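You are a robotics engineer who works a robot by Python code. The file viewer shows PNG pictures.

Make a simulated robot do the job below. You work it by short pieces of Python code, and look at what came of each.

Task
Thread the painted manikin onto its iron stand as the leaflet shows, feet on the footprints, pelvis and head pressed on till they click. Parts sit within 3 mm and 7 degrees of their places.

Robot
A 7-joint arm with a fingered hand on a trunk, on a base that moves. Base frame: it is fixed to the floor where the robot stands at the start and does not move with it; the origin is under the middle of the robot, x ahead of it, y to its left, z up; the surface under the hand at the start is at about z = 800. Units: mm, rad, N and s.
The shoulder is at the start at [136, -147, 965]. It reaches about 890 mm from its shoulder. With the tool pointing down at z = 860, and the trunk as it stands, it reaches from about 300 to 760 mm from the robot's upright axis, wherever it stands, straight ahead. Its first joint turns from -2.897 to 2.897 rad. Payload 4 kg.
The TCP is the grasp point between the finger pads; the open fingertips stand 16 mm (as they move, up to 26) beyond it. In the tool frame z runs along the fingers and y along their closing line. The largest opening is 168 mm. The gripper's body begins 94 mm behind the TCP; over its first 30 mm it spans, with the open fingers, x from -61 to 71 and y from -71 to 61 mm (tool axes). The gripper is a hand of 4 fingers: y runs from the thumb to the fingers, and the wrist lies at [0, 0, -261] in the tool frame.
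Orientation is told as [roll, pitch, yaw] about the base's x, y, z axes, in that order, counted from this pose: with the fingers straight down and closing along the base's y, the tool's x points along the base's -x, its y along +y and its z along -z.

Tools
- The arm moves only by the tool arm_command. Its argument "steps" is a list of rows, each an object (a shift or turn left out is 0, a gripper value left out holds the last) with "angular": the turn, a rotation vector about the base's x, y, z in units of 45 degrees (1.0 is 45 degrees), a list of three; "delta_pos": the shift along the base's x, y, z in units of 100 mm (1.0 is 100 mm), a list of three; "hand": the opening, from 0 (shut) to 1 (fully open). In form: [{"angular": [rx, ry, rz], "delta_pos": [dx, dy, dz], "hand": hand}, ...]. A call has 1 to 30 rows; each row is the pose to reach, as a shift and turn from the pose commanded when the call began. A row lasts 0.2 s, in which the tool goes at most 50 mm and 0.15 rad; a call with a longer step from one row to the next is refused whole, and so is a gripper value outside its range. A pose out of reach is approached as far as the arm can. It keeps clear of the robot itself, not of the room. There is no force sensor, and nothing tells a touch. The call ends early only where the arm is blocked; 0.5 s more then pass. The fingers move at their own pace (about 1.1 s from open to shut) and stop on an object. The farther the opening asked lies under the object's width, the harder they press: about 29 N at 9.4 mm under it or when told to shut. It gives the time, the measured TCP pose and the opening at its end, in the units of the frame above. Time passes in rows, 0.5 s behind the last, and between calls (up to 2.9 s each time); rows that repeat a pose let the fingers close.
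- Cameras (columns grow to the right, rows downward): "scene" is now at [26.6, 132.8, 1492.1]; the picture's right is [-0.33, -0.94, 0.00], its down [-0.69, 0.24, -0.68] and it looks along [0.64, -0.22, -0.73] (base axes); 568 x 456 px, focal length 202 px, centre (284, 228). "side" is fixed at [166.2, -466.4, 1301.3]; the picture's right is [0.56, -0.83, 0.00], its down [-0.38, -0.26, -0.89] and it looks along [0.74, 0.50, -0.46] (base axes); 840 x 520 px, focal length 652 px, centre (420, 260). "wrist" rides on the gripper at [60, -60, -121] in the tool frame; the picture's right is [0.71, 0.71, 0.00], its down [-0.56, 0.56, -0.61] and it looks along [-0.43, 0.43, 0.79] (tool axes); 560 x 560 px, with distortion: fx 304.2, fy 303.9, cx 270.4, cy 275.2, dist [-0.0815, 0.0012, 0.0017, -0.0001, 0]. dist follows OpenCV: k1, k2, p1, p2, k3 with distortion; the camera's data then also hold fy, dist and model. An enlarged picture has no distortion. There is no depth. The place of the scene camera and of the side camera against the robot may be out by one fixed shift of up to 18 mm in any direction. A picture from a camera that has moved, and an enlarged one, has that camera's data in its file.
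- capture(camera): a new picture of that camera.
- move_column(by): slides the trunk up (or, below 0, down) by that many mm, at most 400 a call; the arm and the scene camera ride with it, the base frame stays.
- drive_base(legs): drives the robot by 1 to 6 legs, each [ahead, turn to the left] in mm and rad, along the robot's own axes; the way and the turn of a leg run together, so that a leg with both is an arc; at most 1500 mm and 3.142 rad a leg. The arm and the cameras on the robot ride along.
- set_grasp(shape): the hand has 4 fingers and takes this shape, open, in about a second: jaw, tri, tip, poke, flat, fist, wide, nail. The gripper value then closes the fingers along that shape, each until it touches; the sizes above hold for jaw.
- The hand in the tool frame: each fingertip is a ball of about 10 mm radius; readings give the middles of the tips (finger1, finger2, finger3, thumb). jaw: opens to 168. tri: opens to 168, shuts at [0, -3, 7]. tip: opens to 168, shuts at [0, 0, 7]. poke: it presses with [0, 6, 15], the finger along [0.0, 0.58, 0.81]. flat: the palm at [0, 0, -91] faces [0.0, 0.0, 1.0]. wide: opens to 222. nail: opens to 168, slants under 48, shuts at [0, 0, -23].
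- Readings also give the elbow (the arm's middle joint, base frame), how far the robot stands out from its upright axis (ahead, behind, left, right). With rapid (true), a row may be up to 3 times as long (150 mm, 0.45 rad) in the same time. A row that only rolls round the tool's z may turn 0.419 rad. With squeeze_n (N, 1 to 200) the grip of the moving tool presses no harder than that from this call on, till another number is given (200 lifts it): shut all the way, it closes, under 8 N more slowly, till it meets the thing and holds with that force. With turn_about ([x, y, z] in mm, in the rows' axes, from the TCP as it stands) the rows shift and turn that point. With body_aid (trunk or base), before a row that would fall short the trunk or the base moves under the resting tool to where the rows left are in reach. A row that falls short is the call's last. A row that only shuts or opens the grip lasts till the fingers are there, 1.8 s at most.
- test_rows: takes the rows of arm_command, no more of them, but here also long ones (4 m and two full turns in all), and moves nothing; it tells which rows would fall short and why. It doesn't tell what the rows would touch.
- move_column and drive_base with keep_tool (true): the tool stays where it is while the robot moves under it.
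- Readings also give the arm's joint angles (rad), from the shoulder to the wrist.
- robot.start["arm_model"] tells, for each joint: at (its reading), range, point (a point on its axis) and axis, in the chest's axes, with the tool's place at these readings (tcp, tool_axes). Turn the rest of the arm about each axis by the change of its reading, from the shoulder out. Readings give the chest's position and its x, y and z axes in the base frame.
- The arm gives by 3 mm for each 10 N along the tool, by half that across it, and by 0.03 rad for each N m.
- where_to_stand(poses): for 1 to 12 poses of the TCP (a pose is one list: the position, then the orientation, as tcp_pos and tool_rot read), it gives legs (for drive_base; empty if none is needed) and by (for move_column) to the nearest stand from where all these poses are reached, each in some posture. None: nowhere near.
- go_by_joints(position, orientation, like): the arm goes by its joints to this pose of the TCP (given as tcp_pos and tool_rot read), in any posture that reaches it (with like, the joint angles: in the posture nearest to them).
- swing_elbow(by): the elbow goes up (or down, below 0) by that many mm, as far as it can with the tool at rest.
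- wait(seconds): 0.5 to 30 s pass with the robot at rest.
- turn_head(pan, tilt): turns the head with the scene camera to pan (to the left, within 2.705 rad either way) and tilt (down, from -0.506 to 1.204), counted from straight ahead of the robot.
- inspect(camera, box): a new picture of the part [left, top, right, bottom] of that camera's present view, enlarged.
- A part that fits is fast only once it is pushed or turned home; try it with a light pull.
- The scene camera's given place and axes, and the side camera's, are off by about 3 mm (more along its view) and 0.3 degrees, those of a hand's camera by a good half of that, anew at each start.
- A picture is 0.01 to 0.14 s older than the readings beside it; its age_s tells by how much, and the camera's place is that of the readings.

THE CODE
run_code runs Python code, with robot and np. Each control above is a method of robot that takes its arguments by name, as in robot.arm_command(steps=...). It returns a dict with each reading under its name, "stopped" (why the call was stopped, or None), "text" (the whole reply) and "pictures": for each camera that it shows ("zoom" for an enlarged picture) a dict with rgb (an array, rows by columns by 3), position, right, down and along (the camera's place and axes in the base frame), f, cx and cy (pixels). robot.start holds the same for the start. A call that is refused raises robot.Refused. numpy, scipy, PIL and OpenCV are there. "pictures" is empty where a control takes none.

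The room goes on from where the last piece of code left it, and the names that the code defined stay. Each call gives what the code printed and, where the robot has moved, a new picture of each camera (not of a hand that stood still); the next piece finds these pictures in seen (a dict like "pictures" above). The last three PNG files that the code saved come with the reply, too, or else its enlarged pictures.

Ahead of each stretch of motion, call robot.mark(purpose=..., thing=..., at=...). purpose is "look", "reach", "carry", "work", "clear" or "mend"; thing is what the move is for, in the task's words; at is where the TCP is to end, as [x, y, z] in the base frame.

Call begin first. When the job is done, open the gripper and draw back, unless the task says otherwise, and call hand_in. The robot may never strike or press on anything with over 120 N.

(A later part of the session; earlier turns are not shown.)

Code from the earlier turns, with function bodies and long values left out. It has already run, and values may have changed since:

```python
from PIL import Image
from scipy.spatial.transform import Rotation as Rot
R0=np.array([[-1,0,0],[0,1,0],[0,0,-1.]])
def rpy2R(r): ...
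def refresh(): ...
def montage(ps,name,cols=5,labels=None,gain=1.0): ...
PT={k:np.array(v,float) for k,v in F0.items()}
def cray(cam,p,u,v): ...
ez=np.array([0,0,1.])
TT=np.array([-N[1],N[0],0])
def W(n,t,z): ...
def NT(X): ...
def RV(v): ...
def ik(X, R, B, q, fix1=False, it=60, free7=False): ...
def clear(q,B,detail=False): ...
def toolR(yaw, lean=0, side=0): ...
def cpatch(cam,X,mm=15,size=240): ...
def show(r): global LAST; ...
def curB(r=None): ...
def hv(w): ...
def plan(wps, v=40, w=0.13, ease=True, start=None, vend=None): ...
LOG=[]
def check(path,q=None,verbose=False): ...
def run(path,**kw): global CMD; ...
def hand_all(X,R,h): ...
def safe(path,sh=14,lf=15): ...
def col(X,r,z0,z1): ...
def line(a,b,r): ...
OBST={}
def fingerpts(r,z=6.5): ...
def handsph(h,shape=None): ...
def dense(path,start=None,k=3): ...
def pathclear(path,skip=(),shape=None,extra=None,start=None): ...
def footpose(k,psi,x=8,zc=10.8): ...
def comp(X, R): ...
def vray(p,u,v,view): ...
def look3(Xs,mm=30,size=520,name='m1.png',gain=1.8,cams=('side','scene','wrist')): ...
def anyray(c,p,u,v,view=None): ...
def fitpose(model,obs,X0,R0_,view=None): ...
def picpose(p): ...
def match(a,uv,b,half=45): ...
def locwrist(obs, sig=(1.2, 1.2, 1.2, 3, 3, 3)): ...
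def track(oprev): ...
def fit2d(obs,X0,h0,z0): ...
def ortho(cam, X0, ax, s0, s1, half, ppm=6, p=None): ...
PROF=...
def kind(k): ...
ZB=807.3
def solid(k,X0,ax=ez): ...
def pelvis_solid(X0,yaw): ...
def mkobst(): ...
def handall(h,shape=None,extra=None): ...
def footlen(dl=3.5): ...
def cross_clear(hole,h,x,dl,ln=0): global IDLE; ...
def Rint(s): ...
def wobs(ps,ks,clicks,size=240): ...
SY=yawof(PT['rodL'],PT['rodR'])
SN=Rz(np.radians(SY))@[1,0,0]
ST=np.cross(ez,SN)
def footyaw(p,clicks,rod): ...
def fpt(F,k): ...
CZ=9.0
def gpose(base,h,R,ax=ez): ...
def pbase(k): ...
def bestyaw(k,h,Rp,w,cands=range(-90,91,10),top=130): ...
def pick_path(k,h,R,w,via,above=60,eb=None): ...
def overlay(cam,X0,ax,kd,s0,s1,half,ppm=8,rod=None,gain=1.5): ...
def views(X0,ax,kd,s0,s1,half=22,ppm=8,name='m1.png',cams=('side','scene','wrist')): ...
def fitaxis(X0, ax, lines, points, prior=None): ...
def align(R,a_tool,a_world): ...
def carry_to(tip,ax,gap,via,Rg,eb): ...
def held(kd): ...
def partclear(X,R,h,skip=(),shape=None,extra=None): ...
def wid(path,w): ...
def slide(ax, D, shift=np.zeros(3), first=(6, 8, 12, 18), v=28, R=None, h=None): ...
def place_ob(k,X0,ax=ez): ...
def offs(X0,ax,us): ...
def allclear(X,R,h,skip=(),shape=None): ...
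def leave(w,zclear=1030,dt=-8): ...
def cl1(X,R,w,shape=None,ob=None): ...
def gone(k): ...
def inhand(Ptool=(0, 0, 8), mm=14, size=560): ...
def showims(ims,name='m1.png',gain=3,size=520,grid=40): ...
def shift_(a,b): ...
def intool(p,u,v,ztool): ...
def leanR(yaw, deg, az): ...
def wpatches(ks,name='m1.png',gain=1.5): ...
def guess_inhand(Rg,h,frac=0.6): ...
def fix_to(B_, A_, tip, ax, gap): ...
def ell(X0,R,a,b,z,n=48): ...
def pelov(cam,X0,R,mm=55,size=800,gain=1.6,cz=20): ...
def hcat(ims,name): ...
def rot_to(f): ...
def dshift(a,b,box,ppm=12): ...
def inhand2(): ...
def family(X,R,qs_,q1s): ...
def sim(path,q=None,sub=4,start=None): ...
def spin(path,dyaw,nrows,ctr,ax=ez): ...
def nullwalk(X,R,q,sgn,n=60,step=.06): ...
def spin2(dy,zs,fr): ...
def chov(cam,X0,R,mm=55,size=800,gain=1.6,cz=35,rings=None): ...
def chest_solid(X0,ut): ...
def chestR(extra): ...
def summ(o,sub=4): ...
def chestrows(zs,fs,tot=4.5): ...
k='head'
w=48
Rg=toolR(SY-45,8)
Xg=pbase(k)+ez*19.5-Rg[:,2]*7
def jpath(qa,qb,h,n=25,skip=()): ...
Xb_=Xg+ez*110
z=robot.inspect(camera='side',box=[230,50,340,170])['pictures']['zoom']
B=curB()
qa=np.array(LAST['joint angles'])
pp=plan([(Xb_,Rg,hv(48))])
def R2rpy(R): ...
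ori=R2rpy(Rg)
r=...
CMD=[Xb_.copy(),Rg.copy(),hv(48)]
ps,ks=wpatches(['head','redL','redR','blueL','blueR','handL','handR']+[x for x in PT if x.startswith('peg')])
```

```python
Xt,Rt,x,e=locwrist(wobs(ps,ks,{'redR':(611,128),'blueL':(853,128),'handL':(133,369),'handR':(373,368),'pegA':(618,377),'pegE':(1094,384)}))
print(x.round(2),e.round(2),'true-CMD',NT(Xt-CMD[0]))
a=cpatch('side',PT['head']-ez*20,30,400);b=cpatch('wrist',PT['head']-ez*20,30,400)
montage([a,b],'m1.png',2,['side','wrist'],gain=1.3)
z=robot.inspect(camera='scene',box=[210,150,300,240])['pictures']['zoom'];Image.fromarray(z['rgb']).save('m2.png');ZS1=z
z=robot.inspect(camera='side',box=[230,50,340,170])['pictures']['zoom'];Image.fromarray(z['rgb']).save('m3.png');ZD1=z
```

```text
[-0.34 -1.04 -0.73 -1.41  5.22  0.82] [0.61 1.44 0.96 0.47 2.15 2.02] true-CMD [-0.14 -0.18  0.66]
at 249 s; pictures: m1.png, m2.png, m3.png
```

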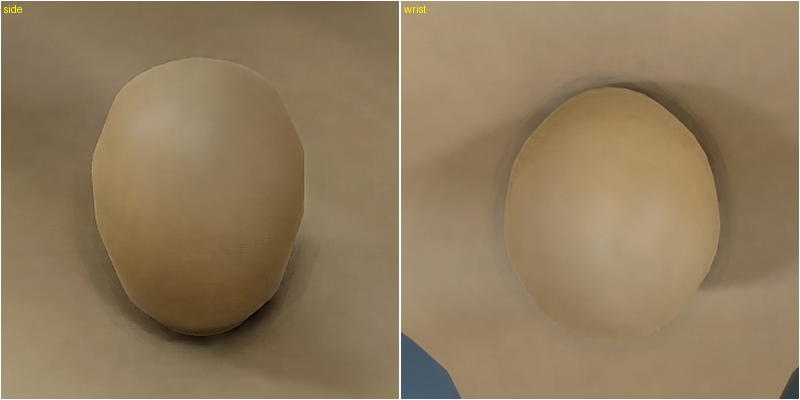

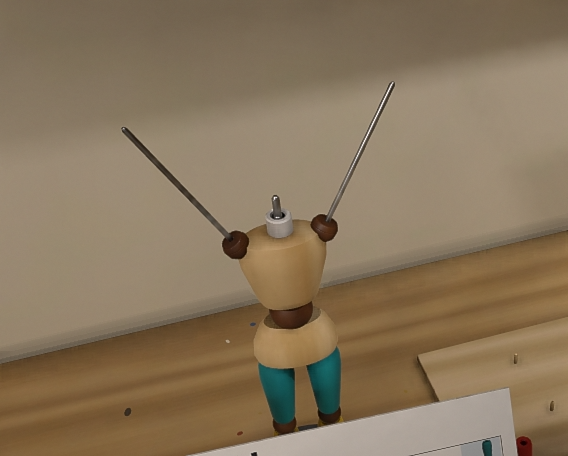

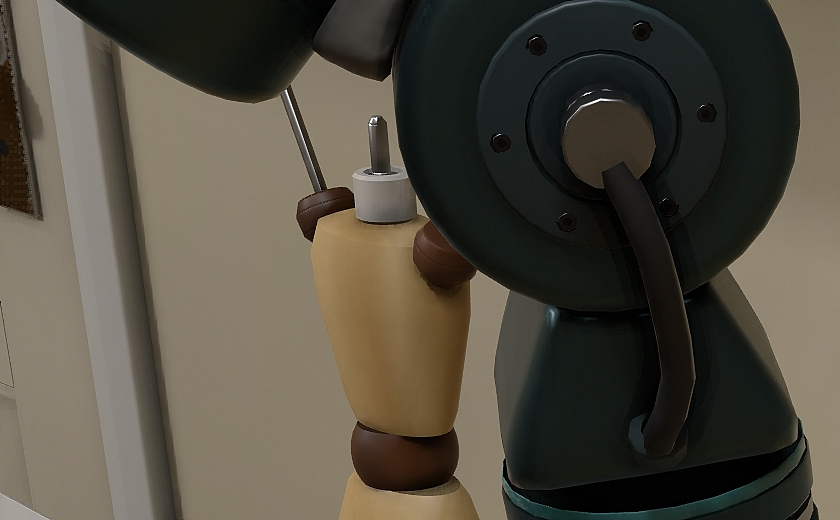

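```python
o1,d1=cray('side',ZD1,377,116);o2,d2=cray('scene',ZS1,275.5,195)
def tri2(rs):
    A=sum(np.eye(3)-np.outer(d,d) for o,d in rs);b=sum((np.eye(3)-np.outer(d,d))@o for o,d in rs);X=np.linalg.solve(A,b)
    return X,[round(float(np.linalg.norm(np.cross(X-o,d))),2) for o,d in rs]
X,e=tri2([(o1,d1),(o2,d2)]);print(NT(X),e,NT(PT['tipS']))
hb=PT['head'].copy();hb[2]=ZB
v=views(hb,ez,'head',-8,50,half=24,ppm=8,cams=('side','wrist'))
print(CZ)
```

```text
[ 718.18  275.21 1127.  ] [0.24, 0.24] [ 715.98  275.83 1127.4 ]
9.0
at 249 s; pictures: m1.png
```

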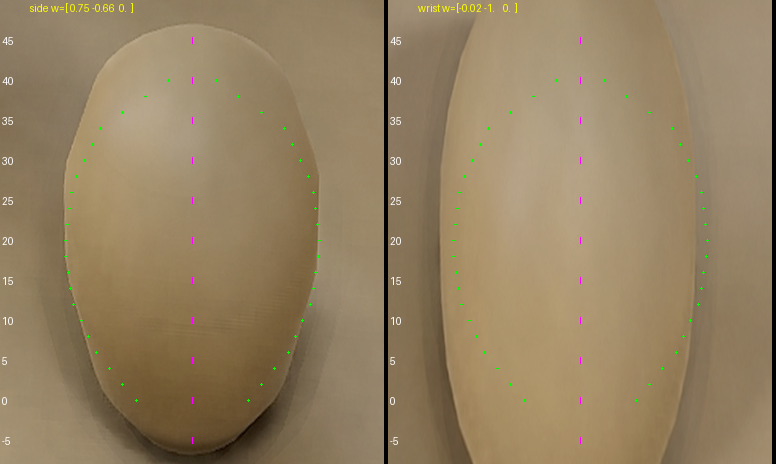

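```python
PT['tipS']=W(718.1,275.3,1127.2)
PROF['head']=([0,5,11,17,22,27,32,37,40],[7.7,10.8,13.6,15.4,16,15.6,14,10.5,4])
hH=23.5
Xg=gpose(hb,hH,Rg)-np.array([0,0,0.5]);print(NT(Xg),allclear(Xg,Rg,hv(48),skip=('head',)))
p=plan([(Xg+ez*45,Rg,hv(48)),(Xg,Rg,hv(46))],v=36)
safe(p);assert pathclear(p,skip=('head',))>3
robot.mark(purpose='reach',thing='head',at=[float(x) for x in Xg])
r=run(p)
ih0=inhand2()
ps,ks=wpatches(['head','redL','redR','blueL','blueR','handL','handR']+[x for x in PT if x.startswith('peg')]);print(ks)
Image.fromarray(robot.inspect(camera='wrist',box=[200,180,350,330])['pictures']['zoom']['rgb']).save('m2.png')
```

```text
[592.07 -24.64 839.21] {}
rows 5 shelf 214 leaflet 92 ikerr 0.2 q [ 0.48  0.21  0.36  2.3  -0.1   0.37 -1.4 ]
parts clear 25.9 handR [592, -25, 839]
t 250.3 stop None tcp [580.3, -119.5, 839.2] nt [591.9  -26.22 839.2 ] rot [0.104, -0.093, -0.993] w 44.8
 q [0.483, 0.201, 0.374, 2.297, -0.096, 0.365, -1.401] base [160.2, 213.8, -0.168] chest [158.7, 212.5, 1103.1] trunk [-590.0, 0.0]
 tips [[32.5, 0.2, 7.1], [0.2, 32.9, 6.6], [-33.1, -0.4, 7.6], [0.1, -32.7, 7.1]]
 err nt [-0.17 -1.58 -0.01] rot(mrad) [ 1.93  0.23 -4.21]
['head', 'redL', 'redR', 'blueL', 'blueR', 'handL', 'handR', 'pegA', 'pegT', 'pegE', 'pegL']
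at 250 s; pictures: scene, wrist, side, m1.png, m2.png
```

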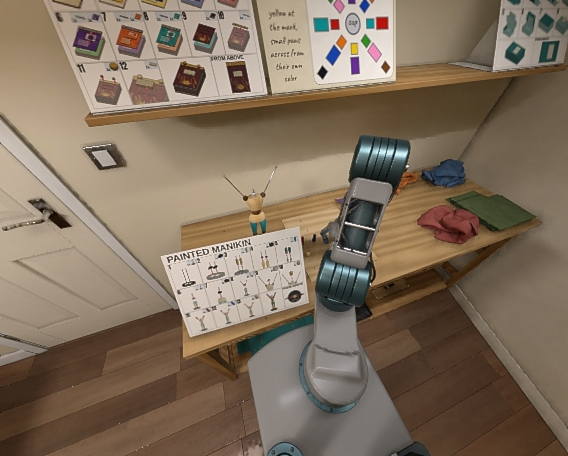

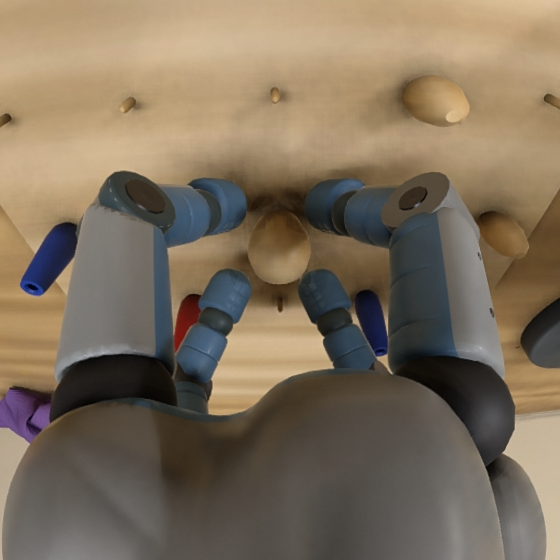

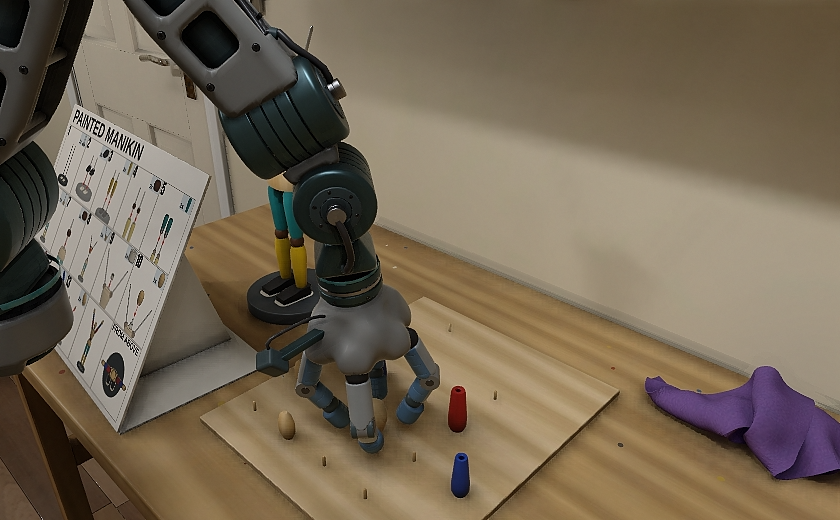

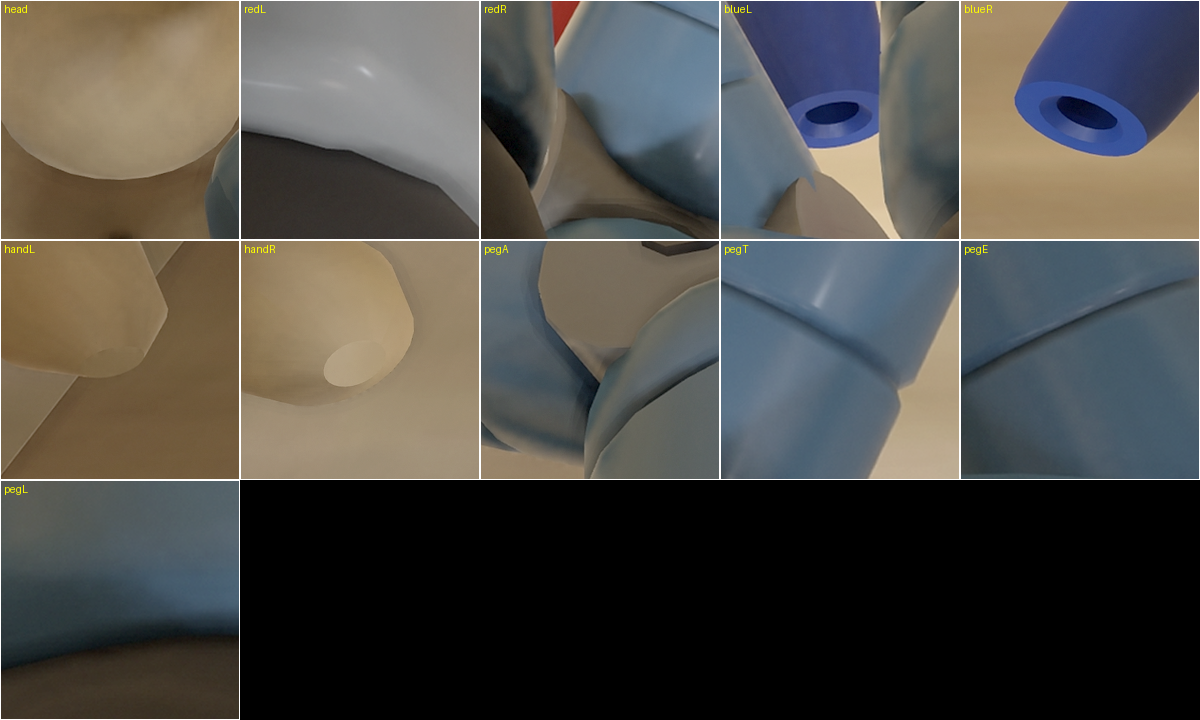

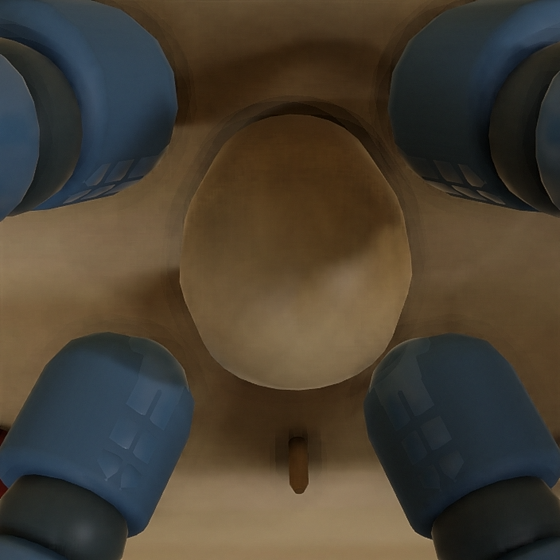

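```python
Xt,Rt,x,e=locwrist(wobs(ps,ks,{'blueL':(832,118),'blueR':(1080,119),'handL':(121,359),'handR':(354,363)}))
print(x.round(2),e.round(2),'true-CMD',NT(Xt-CMD[0]))
d=gpose(hb,hH,Rg)-Xt;print(NT(d))
d=W(np.clip(NT(d)[0],-2,2),1.8,np.clip(d[2],-1,1))-W(0,0,0)
print(d)
Xg2=CMD[0]+d
robot.mark(purpose='reach',thing='head',at=[float(x) for x in Xg2])
r=run([(Xg2,Rg,hv(40)),(Xg2,Rg,0)],squeeze_n=6)
ih1=inhand2()
Image.fromarray(robot.inspect(camera='wrist',box=[200,180,350,330])['pictures']['zoom']['rgb']).save('m2.png')
```

```text
[-0.08  0.43  0.19 -1.81 -1.3  -0.79] [1.25 0.12 1.68 0.78] true-CMD [ 1.12 -1.46  0.49]
[-1.12  1.46  0.01]
[-0.82  1.96  0.01]
t 251.9 stop None tcp [581.8, -117.3, 841.7] nt [593.03 -23.81 841.7 ] rot [0.104, -0.093, -0.993] w 29.4
 q [0.482, 0.202, 0.365, 2.307, -0.096, 0.363, -1.4] base [160.2, 213.8, -0.168] chest [158.8, 212.4, 1103.1] trunk [-590.0, 0.0]
 tips [[23.6, 0.0, 5.8], [0.0, 22.4, 7.7], [-23.8, -0.4, 5.6], [0.2, -23.0, 6.0]]
 err nt [ 2.08 -0.97  2.47] rot(mrad) [ 1.93  0.23 -4.21]
at 252 s; pictures: scene, wrist, side, m2.png
```

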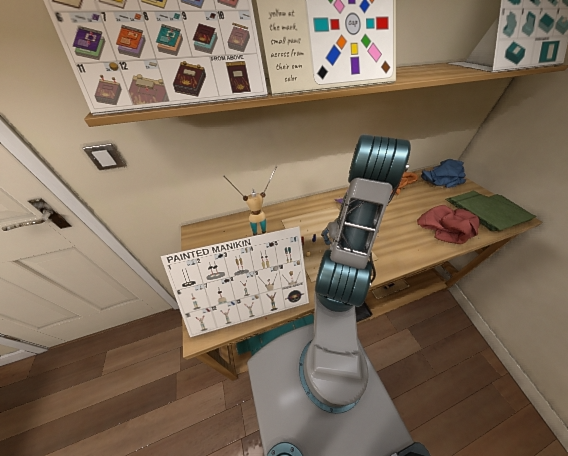

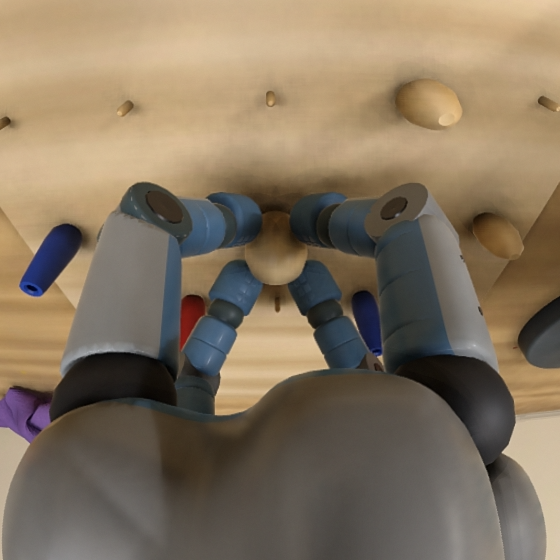

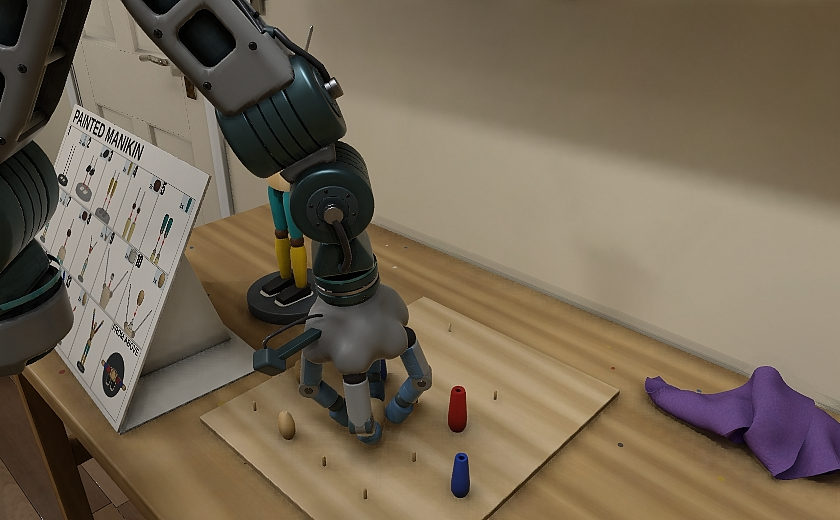

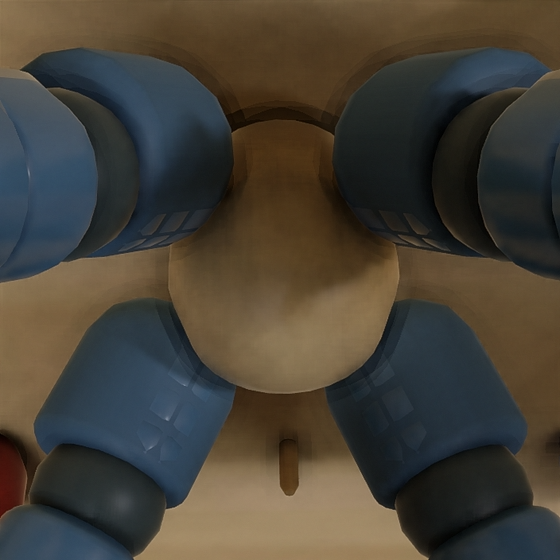

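```python
a=cpatch('side',hb+ez*25,45,700);montage([a],'m1.png',1,['side'],gain=1.8)
ps,ks=wpatches(['blueL','blueR','handL','handR'],name='m2.png')
showims([ih0,ih1]) if False else None
for r_ in LOG[-60:]:
    if 'fingertips' in r_ and r_.get('width',99)<40: print(r_['time_s'],r_['width'],r_['fingertips'])
```

```text
136.3 14.6 [[17.1, -0.6, 6.7], [-0.3, 18.1, 6.4], [-16.8, 0.1, 6.8], [0.2, -16.5, 7.6]]
137.4 14.1 [[17.1, -0.6, 6.7], [-0.3, 18.1, 6.4], [-16.8, 0.1, 6.8], [0.2, -16.5, 7.6]]
138.8 1.6 [[11.5, 0.3, 7.9], [0.0, 11.4, 7.1], [-12.6, 0.5, 7.8], [0.1, -12.1, 7.5]]
139.7 35.7 [[26.4, 0.2, 7.5], [-0.3, 27.6, 5.7], [-27.3, 0.3, 7.0], [-0.5, -27.1, 5.9]]
143.6 33.0 [[25.3, 0.0, 6.9], [0.2, 25.2, 7.1], [-25.5, -0.2, 7.3], [0.5, -26.1, 5.7]]
144.7 30.2 [[19.0, 0.1, 4.8], [0.2, 19.0, 5.4], [-20.3, -0.4, 4.4], [0.0, -23.1, 6.1]]
146.2 14.7 [[17.5, -0.2, 7.4], [0.2, 18.6, 6.1], [-16.9, -0.3, 7.2], [0.1, -16.0, 6.7]]
147.7 14.7 [[17.5, -0.2, 7.4], [0.2, 18.6, 6.1], [-16.9, -0.3, 7.2], [0.1, -16.0, 6.7]]
151.9 14.7 [[17.5, -0.2, 7.4], [0.2, 18.6, 6.1], [-16.9, -0.3, 7.2], [0.1, -16.0, 6.7]]
152.4 14.7 [[17.5, -0.2, 7.4], [0.2, 18.6, 6.1], [-16.9, -0.3, 7.2], [0.1, -16.0, 6.7]]
154.2 15.4 [[17.9, 0.7, 7.4], [0.4, 17.3, 5.6], [-15.8, -0.3, 5.7], [0.5, -15.6, 6.5]]
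155.3 33.5 [[27.4, 0.0, 7.0], [0.1, 25.5, 5.5], [-26.9, -0.3, 6.0], [0.6, -25.4, 7.1]]
159.7 23.9 [[21.8, 0.0, 6.9], [0.3, 21.6, 6.9], [-20.1, 0.7, 7.2], [0.3, -20.9, 6.6]]
162.4 24.5 [[20.7, -0.1, 5.9], [0.5, 21.7, 6.3], [-19.8, -0.4, 5.4], [-0.7, -20.1, 6.0]]
163.0 24.5 [[20.7, -0.1, 5.9], [0.5, 21.7, 6.3], [-19.8, -0.4, 5.4], [-0.7, -20.1, 6.0]]
164.9 23.9 [[22.0, 0.7, 5.5], [0.5, 21.7, 6.3], [-20.3, -0.5, 7.0], [-0.7, -20.1, 6.0]]
170.9 22.2 [[19.5, -0.2, 6.6], [0.6, 21.3, 6.6], [-22.7, -0.1, 6.9], [0.0, -20.1, 7.5]]
174.1 20.9 [[20.4, 0.7, 5.5], [0.4, 20.7, 8.1], [-22.7, -0.1, 7.3], [0.0, -20.1, 7.5]]
175.8 20.9 [[19.4, 0.0, 7.1], [-0.4, 20.7, 6.7], [-22.7, -0.1, 7.3], [0.0, -20.1, 7.5]]
177.0 39.2 [[28.6, 0.2, 6.7], [0.0, 28.6, 6.4], [-29.0, -0.1, 6.5], [-0.1, -29.7, 6.2]]
182.5 34.5 [[124.1, -0.7, -12.8], [0.2, 25.6, 5.6], [-123.6, -0.2, -11.5], [-0.2, -24.5, 6.5]]
184.3 3.3 [[118.1, -0.1, -6.8], [-1.0, 9.7, 6.1], [-119.1, -0.4, -7.1], [-0.1, -8.9, 6.2]]
185.6 3.3 [[101.8, -0.3, 2.6], [-1.0, 9.7, 6.1], [-99.3, 0.0, 4.5], [-0.1, -8.9, 6.2]]
189.8 3.3 [[98.5, -0.3, 4.8], [-1.0, 9.7, 6.1], [-97.7, -0.6, 4.7], [-0.1, -8.9, 6.2]]
191.1 3.3 [[97.9, -0.7, 6.0], [-1.0, 9.7, 6.1], [-97.7, -0.6, 4.7], [-0.1, -8.9, 6.2]]
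192.4 3.6 [[97.9, -0.7, 6.0], [-1.0, 9.7, 6.1], [-97.7, -0.6, 4.7], [-0.1, -8.9, 6.2]]
193.2 3.3 [[97.9, -0.7, 6.0], [-1.0, 9.7, 6.1], [-97.7, -0.6, 4.7], [-0.1, -8.9, 6.2]]
193.7 3.1 [[97.9, -0.7, 6.0], [-1.0, 9.7, 6.1], [-97.7, -0.6, 4.7], [-0.1, -8.9, 6.2]]
204.0 31.5 [[22.6, 0.0, 6.6], [-0.4, 21.3, 6.5], [-24.6, -0.2, 6.5], [-0.1, -25.1, 6.6]]
205.4 31.1 [[22.6, 0.0, 6.6], [-0.4, 21.3, 6.5], [-24.6, -0.2, 6.5], [-0.1, -25.1, 6.6]]
209.5 29.6 [[22.6, 0.0, 6.6], [-0.4, 21.3, 6.5], [-24.6, -0.2, 6.5], [-0.9, -24.8, 7.4]]
215.1 29.4 [[22.6, 0.0, 6.6], [-0.3, 22.2, 6.7], [-24.6, -0.2, 6.5], [-0.9, -24.8, 7.4]]
234.5 30.0 [[24.4, -0.3, 6.4], [0.7, 24.1, 7.3], [-24.6, 0.3, 6.5], [0.0, -25.1, 6.8]]
235.6 30.0 [[24.4, -0.3, 6.4], [0.7, 24.1, 7.3], [-24.6, 0.3, 6.5], [0.0, -25.1, 6.8]]
237.1 14.6 [[16.8, 0.0, 5.9], [0.8, 17.2, 7.0], [-17.4, 0.3, 5.7], [0.3, -15.5, 7.0]]
238.6 14.6 [[16.8, 0.0, 5.9], [0.8, 17.2, 7.0], [-17.4, 0.3, 5.7], [0.3, -15.5, 7.0]]
242.1 14.4 [[17.3, 0.0, 6.7], [0.5, 15.8, 6.2], [-17.1, 0.4, 7.2], [0.2, -16.6, 7.0]]
243.4 14.4 [[17.3, 0.0, 6.7], [0.5, 15.8, 6.2], [-17.1, 0.4, 7.2], [0.2, -16.6, 7.0]]
244.4 26.6 [[23.5, 0.0, 6.7], [0.3, 23.3, 7.2], [-24.8, -0.4, 7.1], [0.3, -23.8, 7.3]]
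251.9 29.4 [[23.6, 0.0, 5.8], [0.0, 22.4, 7.7], [-23.8, -0.4, 5.6], [0.2, -23.0, 6.0]]
at 252 s; pictures: m1.png, m2.png
```

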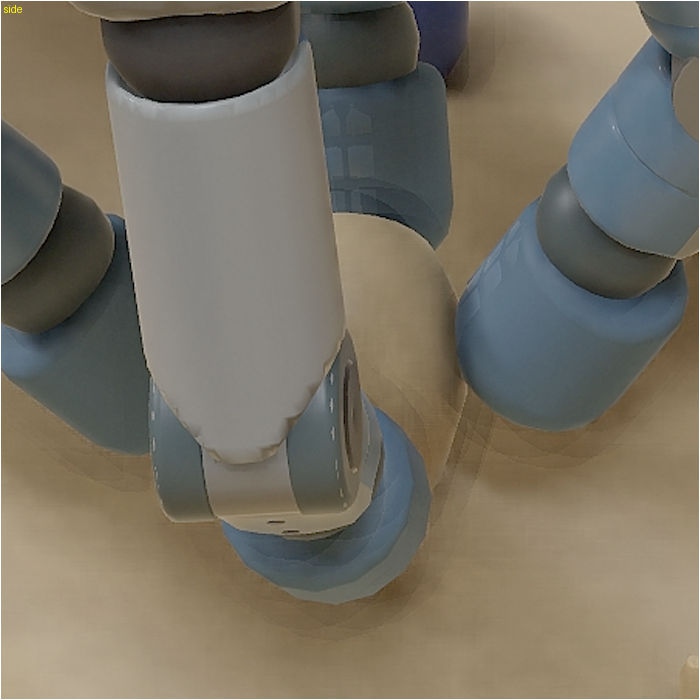

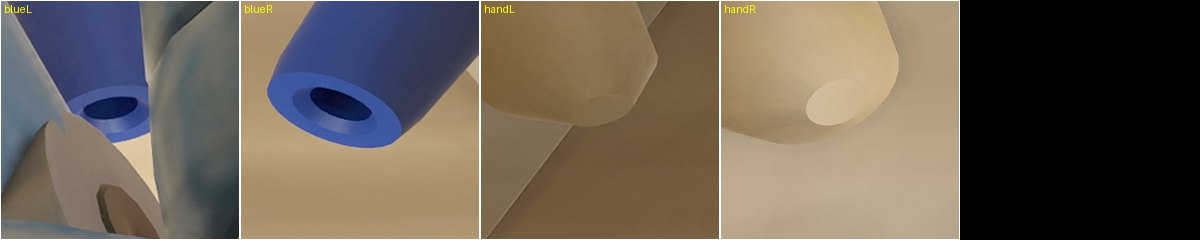

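```python
Xt,Rt,x,e=locwrist(wobs(ps,ks,{'blueL':(110,112),'blueR':(334,110),'handL':(606,108),'handR':(836,102)}))
print(x.round(2),e.round(2),'true-CMD',NT(Xt-CMD[0]))
Xg3=Xg2-ez*3.5
robot.mark(purpose='reach',thing='head',at=[float(x) for x in Xg3])
r=run([(Xg2,Rg,hv(37)),(Xg3,Rg,hv(37)),(Xg3,Rg,hv(37)),(Xg3,Rg,0)],squeeze_n=4)
ih1=inhand2()
a=cpatch('side',hb+ez*25,45,700);montage([a],'m1.png',1,['side'],gain=1.8)
ps,ks=wpatches(['blueL','blueR','handL','handR'],name='m2.png')
```

```text
[ 2.12  0.93 -0.34 -1.1  -1.01 -0.54] [0.99 0.22 1.39 0.48] true-CMD [ 0.56 -1.42  1.46]
t 254.2 stop None tcp [579.5, -117.1, 836.6] nt [590.73 -23.97 836.6 ] rot [0.104, -0.093, -0.993] w 30.1
 q [0.482, 0.202, 0.374, 2.313, -0.094, 0.349, -1.401] base [160.2, 213.8, -0.168] chest [158.9, 212.4, 1103.1] trunk [-590.0, 0.0]
 tips [[23.6, 0.0, 5.8], [0.0, 22.4, 7.7], [-23.9, -0.1, 7.1], [0.5, -23.8, 5.7]]
 err nt [-0.22 -1.14  0.87] rot(mrad) [ 1.93  0.23 -4.21]
at 254 s; pictures: scene, wrist, side, m1.png, m2.png
```

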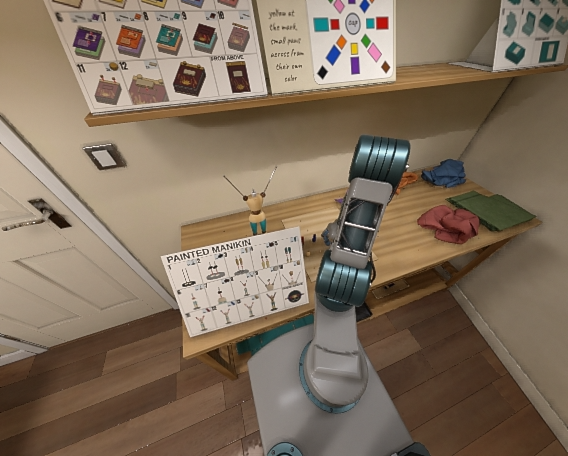

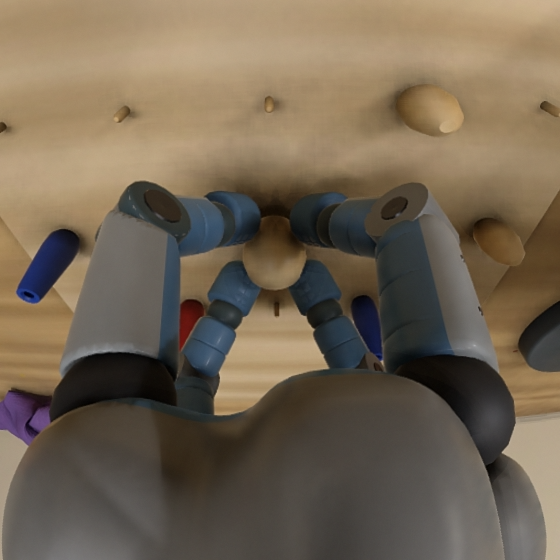

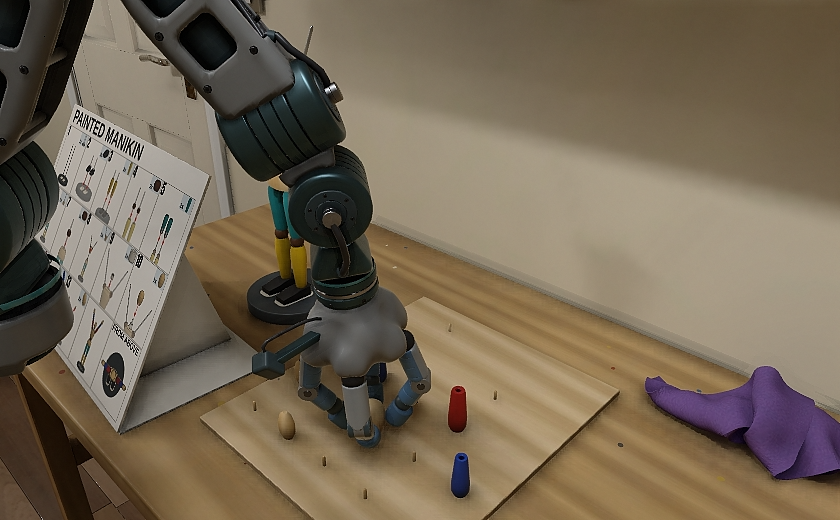

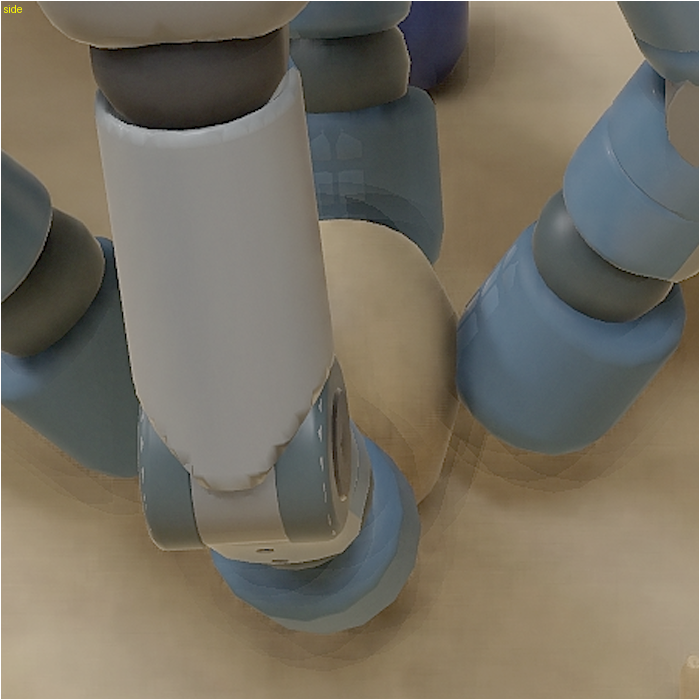

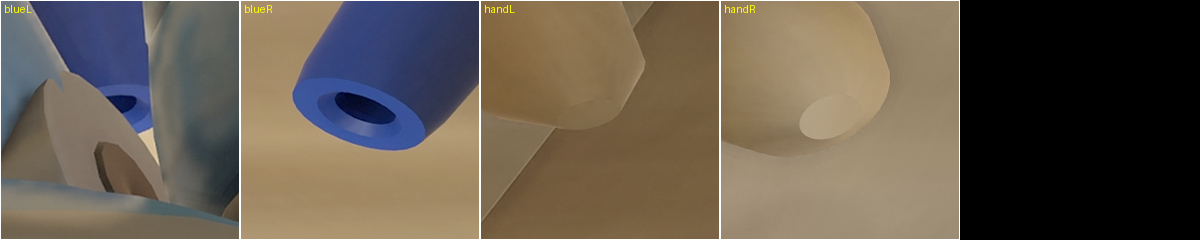

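```python
HB,HA=guess_inhand(Rg,21.0,0.6)
print(HB,HA,NT(SN),NT(ST),list(OBST.keys()))
tipS=PT['tipS']
best=[]
for lean in (9,10,11,12):
    Rh=toolR(SY-45,lean)
    Xh=tipS+ez*6.5-Rh@HB
    lift=[(CMD[0]+ez*s,Rg,0) for s in (4,10,20)]
    for name,wps in {'a':[(W(592,-20,930),toolR(SY-45,9),0),(W(610,120,1120),toolR(SY-45,14),0),(W(640,240,1166),toolR(SY-45,14),0),(W(680,268,1168),toolR(SY-45,13),0),(Xh,Rh,0)],
                     'b':[(W(592,-20,930),toolR(SY-45,9),0),(W(605,130,1125),toolR(SY-45,17),0),(W(630,245,1166),toolR(SY-45,17),0),(W(675,275,1168),toolR(SY-45,15),0),(Xh,Rh,0)]}.items():
        p=lift+plan(wps,start=lift[-1])
        print(lean,name,NT(Xh),summ(sim(p)));pathclear(p[3:],skip=('head','neckp'),extra=held('head'),start=lift[-1]);check(p)
```

```text
[ 1.19 -1.29 29.93] [-0.06  0.06 -1.  ] [ 1.   -0.04  0.  ] [ 0.04  1.   -0.  ] ['redL', 'redR', 'blueL', 'blueR', 'handL', 'handR', 'head', 'rodL', 'rodR', 'support', 'footLp', 'footRp', 'yelAp', 'yelBp', 'pegA', 'pegB', 'pegC', 'pegD', 'pegE', 'pegF', 'pegG', 'kneeAp', 'kneeBp', 'tealLp', 'tealRp', 'pelvisp', 'waistp', 'chestp', 'neckp']
9 a [ 715.15  275.3  1163.53] shelf 36 hand err 0.2 maxstep 0.16 q5 [-0.35 0.04] q6max 1.49 qend [-0.23  0.2   0.04  1.46  0.04  1.49 -0.76]
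parts clear -2.9 pelvisp [715, 275, 1164]
rows 18 min shelf (36, 'hand') min leaflet (65, 'fing') max ik err 0.2 q end [-0.24  0.21  0.04  1.46  0.04  1.49 -0.76]
9 b [ 715.15  275.3  1163.53] shelf 36 hand err 0.2 maxstep 0.18 q5 [-0.40 0.02] q6max 1.49 qend [-0.25  0.22  0.04  1.45  0.02  1.49 -0.76]
parts clear -2.9 pelvisp [715, 275, 1164]
rows 19 min shelf (36, 'hand') min leaflet (61, 'fing') max ik err 0.2 q end [-0.25  0.23  0.04  1.45  0.01  1.49 -0.75]
10 a [ 714.63  275.3  1163.48] shelf 40 hand err 0.2 maxstep 0.15 q5 [-0.35 0.04] q6max 1.46 qend [-0.23  0.2   0.02  1.48  0.04  1.46 -0.76]
parts clear -2.9 pelvisp [715, 275, 1163]
rows 18 min shelf (40, 'hand') min leaflet (65, 'fing') max ik err 0.2 q end [-0.24  0.2   0.02  1.48  0.03  1.47 -0.76]
10 b [ 714.63  275.3  1163.48] shelf 40 hand err 0.2 maxstep 0.17 q5 [-0.40 0.02] q6max 1.47 qend [-0.25  0.22  0.02  1.48  0.02  1.47 -0.75]
parts clear -2.9 pelvisp [715, 275, 1163]
rows 19 min shelf (40, 'hand') min leaflet (62, 'fing') max ik err 0.2 q end [-0.25  0.23  0.02  1.48  0.01  1.47 -0.75]
11 a [ 714.12  275.3  1163.41] shelf 44 hand err 0.2 maxstep 0.14 q5 [-0.35 0.03] q6max 1.44 qend [-0.23  0.2  -0.    1.51  0.03  1.44 -0.76]
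parts clear -2.9 pelvisp [714, 275, 1163]
rows 18 min shelf (44, 'hand') min leaflet (65, 'fing') max ik err 0.2 q end [-0.24  0.2  -0.    1.51  0.03  1.44 -0.75]
11 b [ 714.12  275.3  1163.41] shelf 44 hand err 0.2 maxstep 0.16 q5 [-0.40 0.02] q6max 1.44 qend [-0.25  0.22  0.    1.51  0.02  1.44 -0.75]
parts clear -2.9 pelvisp [714, 275, 1163]
rows 19 min shelf (44, 'hand') min leaflet (62, 'fing') max ik err 0.2 q end [-0.26  0.24  0.    1.51  0.01  1.44 -0.75]
12 a [ 713.6   275.3  1163.34] shelf 48 hand err 0.2 maxstep 0.14 q5 [-0.35 0.03] q6max 1.42 qend [-0.23  0.2  -0.02  1.54  0.03  1.42 -0.75]
parts clear -2.9 pelvisp [714, 275, 1163]
rows 18 min shelf (48, 'hand') min leaflet (65, 'fing') max ik err 0.2 q end [-0.24  0.21 -0.02  1.53  0.03  1.42 -0.75]
12 b [ 713.6   275.3  1163.34] shelf 48 hand err 0.2 maxstep 0.15 q5 [-0.40 0.01] q6max 1.42 qend [-0.25  0.23 -0.02  1.53  0.01  1.42 -0.75]
parts clear -2.9 pelvisp [714, 275, 1163]
rows 19 min shelf (48, 'hand') min leaflet (62, 'fing') max ik err 0.2 q end [-0.26  0.24 -0.02  1.53  0.01  1.42 -0.75]
at 254 s; pictures: none, as the robot has not moved
```

```python
Rh=toolR(SY-45,10);Xh=tipS+ez*6.5-Rh@HB
robot.mark(purpose='carry',thing='head',at=[float(x) for x in Xh])
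lift=[(CMD[0]+ez*s,Rg,0) for s in (4,10,18,28)]
r=run(lift)
ih2=inhand2()
a=cpatch('side',hb+ez*50,45,700);montage([a],'m1.png',1,['side'],gain=1.8)
M=Image.new('RGB',(1120,560));M.paste(Image.fromarray(ih1['rgb']),(0,0));M.paste(Image.fromarray(ih2['rgb']),(560,0));M.point(lambda v:min(255,int(v*1.6))).save('m2.png')
```

```text
t 255.5 stop None tcp [579.0, -115.1, 863.9] nt [589.92 -22.08 863.9 ] rot [0.104, -0.093, -0.993] w 28.0
 q [0.482, 0.202, 0.276, 2.316, -0.098, 0.442, -1.391] base [160.2, 213.8, -0.168] chest [158.9, 212.3, 1103.1] trunk [-590.0, 0.0]
 tips [[23.6, 0.0, 5.8], [0.0, 22.4, 7.7], [-23.9, -0.1, 7.1], [-0.2, -23.8, 7.4]]
 err nt [-1.03  0.76  0.17] rot(mrad) [ 1.93  0.23 -4.21]
at 256 s; pictures: scene, wrist, side, m1.png, m2.png
```

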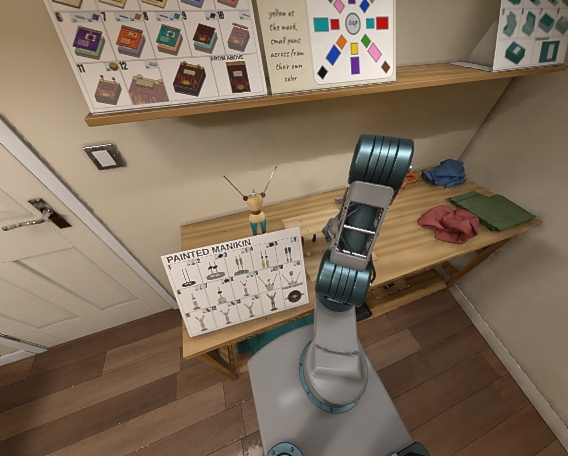

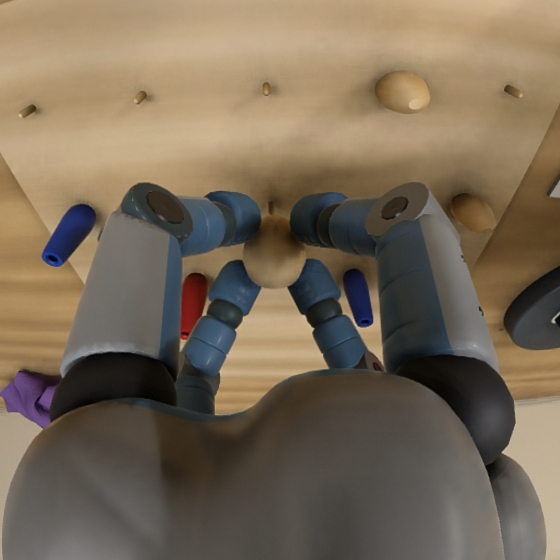

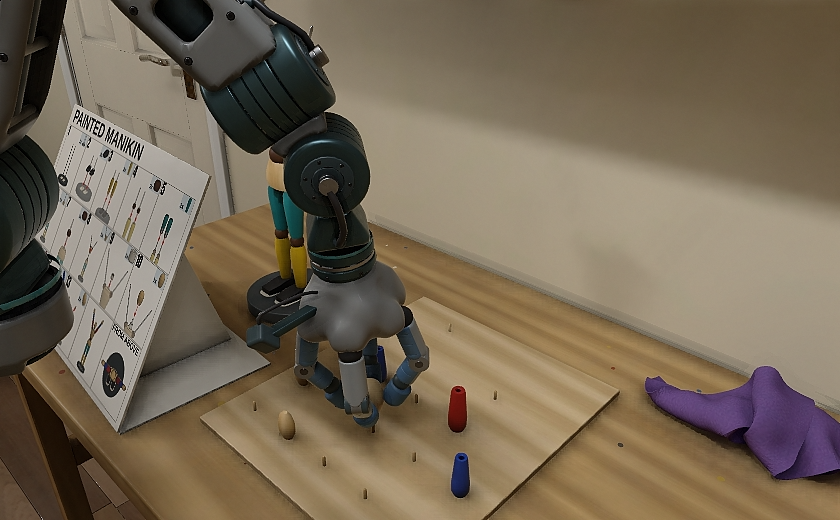

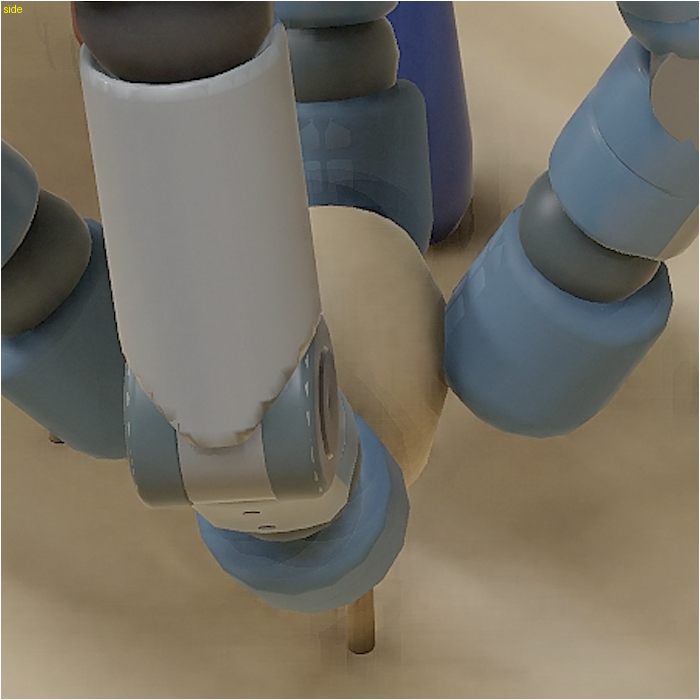

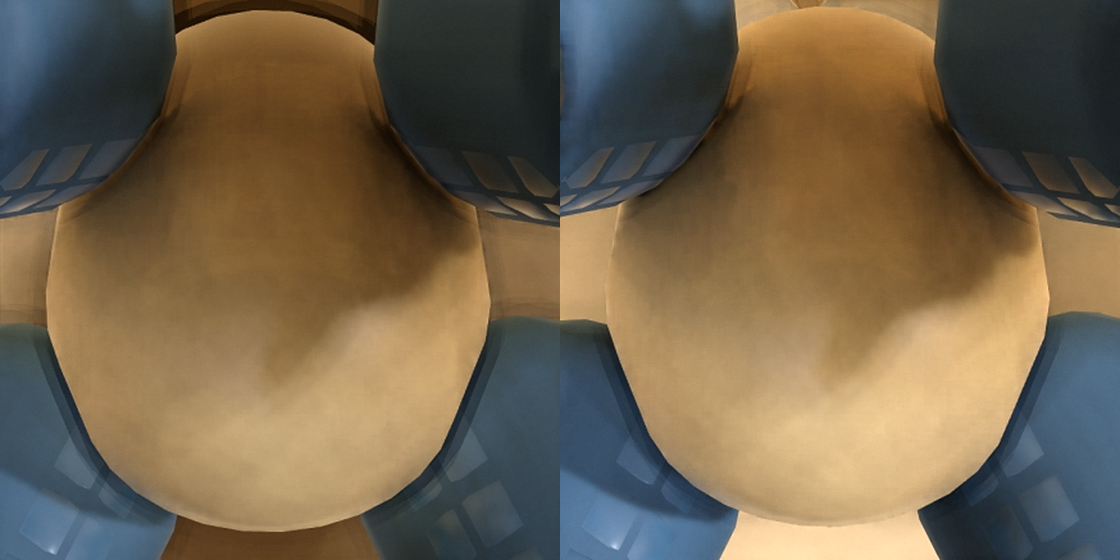

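```python
gone('head')
wps=[(W(592,-20,930),toolR(SY-45,9),0),(W(610,120,1120),toolR(SY-45,14),0),(W(640,240,1166),toolR(SY-45,14),0),(W(680,268,1168),toolR(SY-45,13),0),(Xh+ez*1,Rh,0)]
p=plan(wps,v=38);print(summ(sim(p)));safe(p)
assert pathclear(p,skip=('head','neckp','pelvisp'),extra=held('head'))>6
print([np.round(NT(X+R@HB),1).tolist() for X,R,h in p[-5:]])
r=run(p)
v=views(tipS,ez,None,-25,55,half=26,ppm=7)
```

```text
shelf 40 hand err 0.2 maxstep 0.14 q5 [-0.35 0.04] q6max 1.47 qend [-0.23  0.2   0.02  1.48  0.04  1.47 -0.76]
rows 16 shelf 40 leaflet 65 ikerr 0.1 q [-0.24  0.2   0.02  1.48  0.03  1.47 -0.76]
parts clear 32.1 chestp [665, 259, 1167]
[[634.8, 214.4, 1131.4], [650.2, 246.2, 1137.1], [679.7, 266.0, 1138.4], [706.4, 273.9, 1136.6], [718.1, 275.3, 1134.7]]
t 259.3 stop None tcp [746.8, 157.7, 1164.7] nt [ 712.46  273.83 1164.7 ] rot [0.128, -0.116, -0.992] w 28.4
 q [-0.209, 0.166, 0.007, 1.499, 0.044, 1.461, -0.757] base [160.1, 213.8, -0.168] chest [158.7, 212.5, 1103.1] trunk [-590.0, 0.0]
 tips [[22.7, 0.7, 7.4], [-0.2, 22.0, 7.2], [-22.9, -0.3, 6.5], [1.0, -23.6, 6.2]]
 err nt [-2.18 -1.47  0.22] rot(mrad) [ 1.02  2.01 -0.66]
at 259 s; pictures: scene, wrist, side, m1.png
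```

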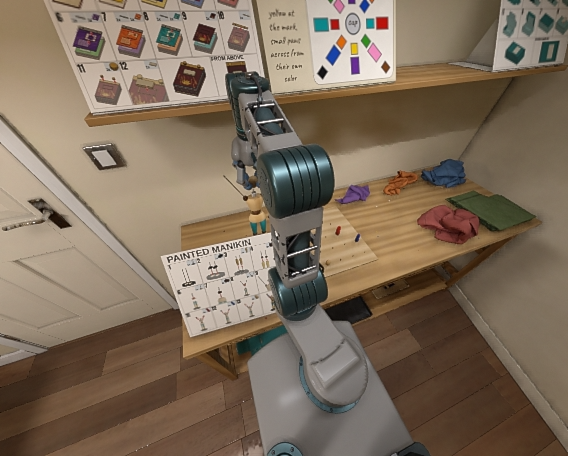

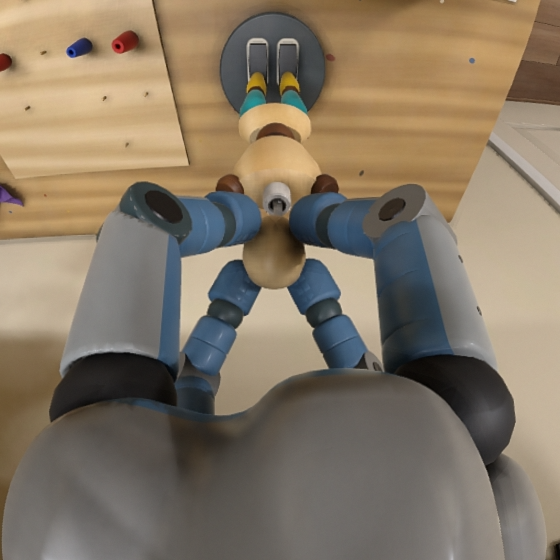

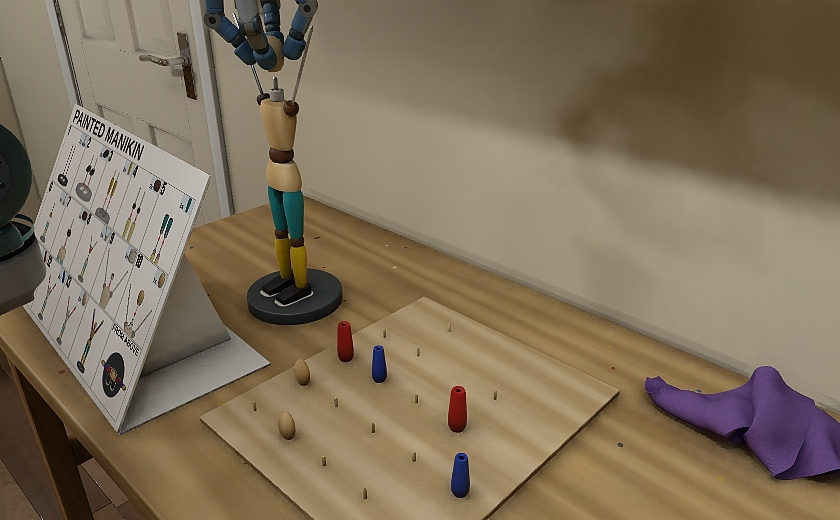

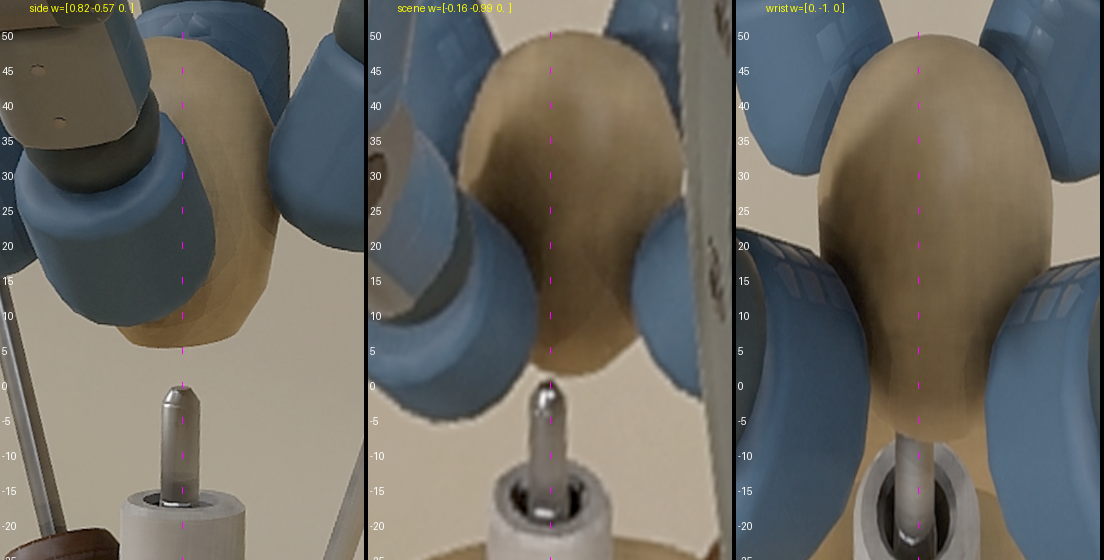

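```python
off=offs(tipS,ez,{'side':-0.2,'scene':3.1,'wrist':3.1})
Bn=tipS+off+ez*7.3
dR=RV(TT*np.radians(2.0))
R2=dR@CMD[1];print(NT(R2[:,2]),NT(toolR(SY-45,8)[:,2]))
X2=tipS+ez*2.5+dR@(CMD[0]-Bn)
p=[((CMD[0]+X2)/2+ez*1.5,RV(TT*np.radians(1.0))@CMD[1],0),(X2,R2,0)];print(summ(sim(p)))
robot.mark(purpose='carry',thing='head',at=[float(x) for x in X2-ez*18])
r=run(p)
v=views(tipS,ez,None,-25,55,half=26,ppm=7)
```

```text
offset nt [-2.2  -2.87  0.  ] res [ 0.01  0.07 -0.12  0.  ]
[ 0.14 -0.   -0.99] [ 0.14 -0.   -0.99]
shelf 31 hand err 0.2 maxstep 0.05 q5 [0.04 0.08] q6max 1.50 qend [-0.23  0.18  0.07  1.43  0.08  1.5  -0.78]
t 260.2 stop None tcp [752.7, 160.8, 1159.7] nt [ 717.79  277.82 1159.7 ] rot [0.103, -0.097, -0.989] w 28.2
 q [-0.237, 0.185, 0.061, 1.447, 0.082, 1.492, -0.789] base [160.2, 213.8, -0.168] chest [158.7, 212.6, 1103.1] trunk [-590.0, 0.0]
 tips [[22.7, 0.7, 7.4], [-0.2, 22.0, 7.2], [-22.9, -0.3, 6.5], [1.0, -23.6, 6.2]]
 err nt [-0.09 -0.35 -0.  ] rot(mrad) [-1.7  -1.73 -0.3 ]
at 260 s; pictures: scene, wrist, side, m1.png
```

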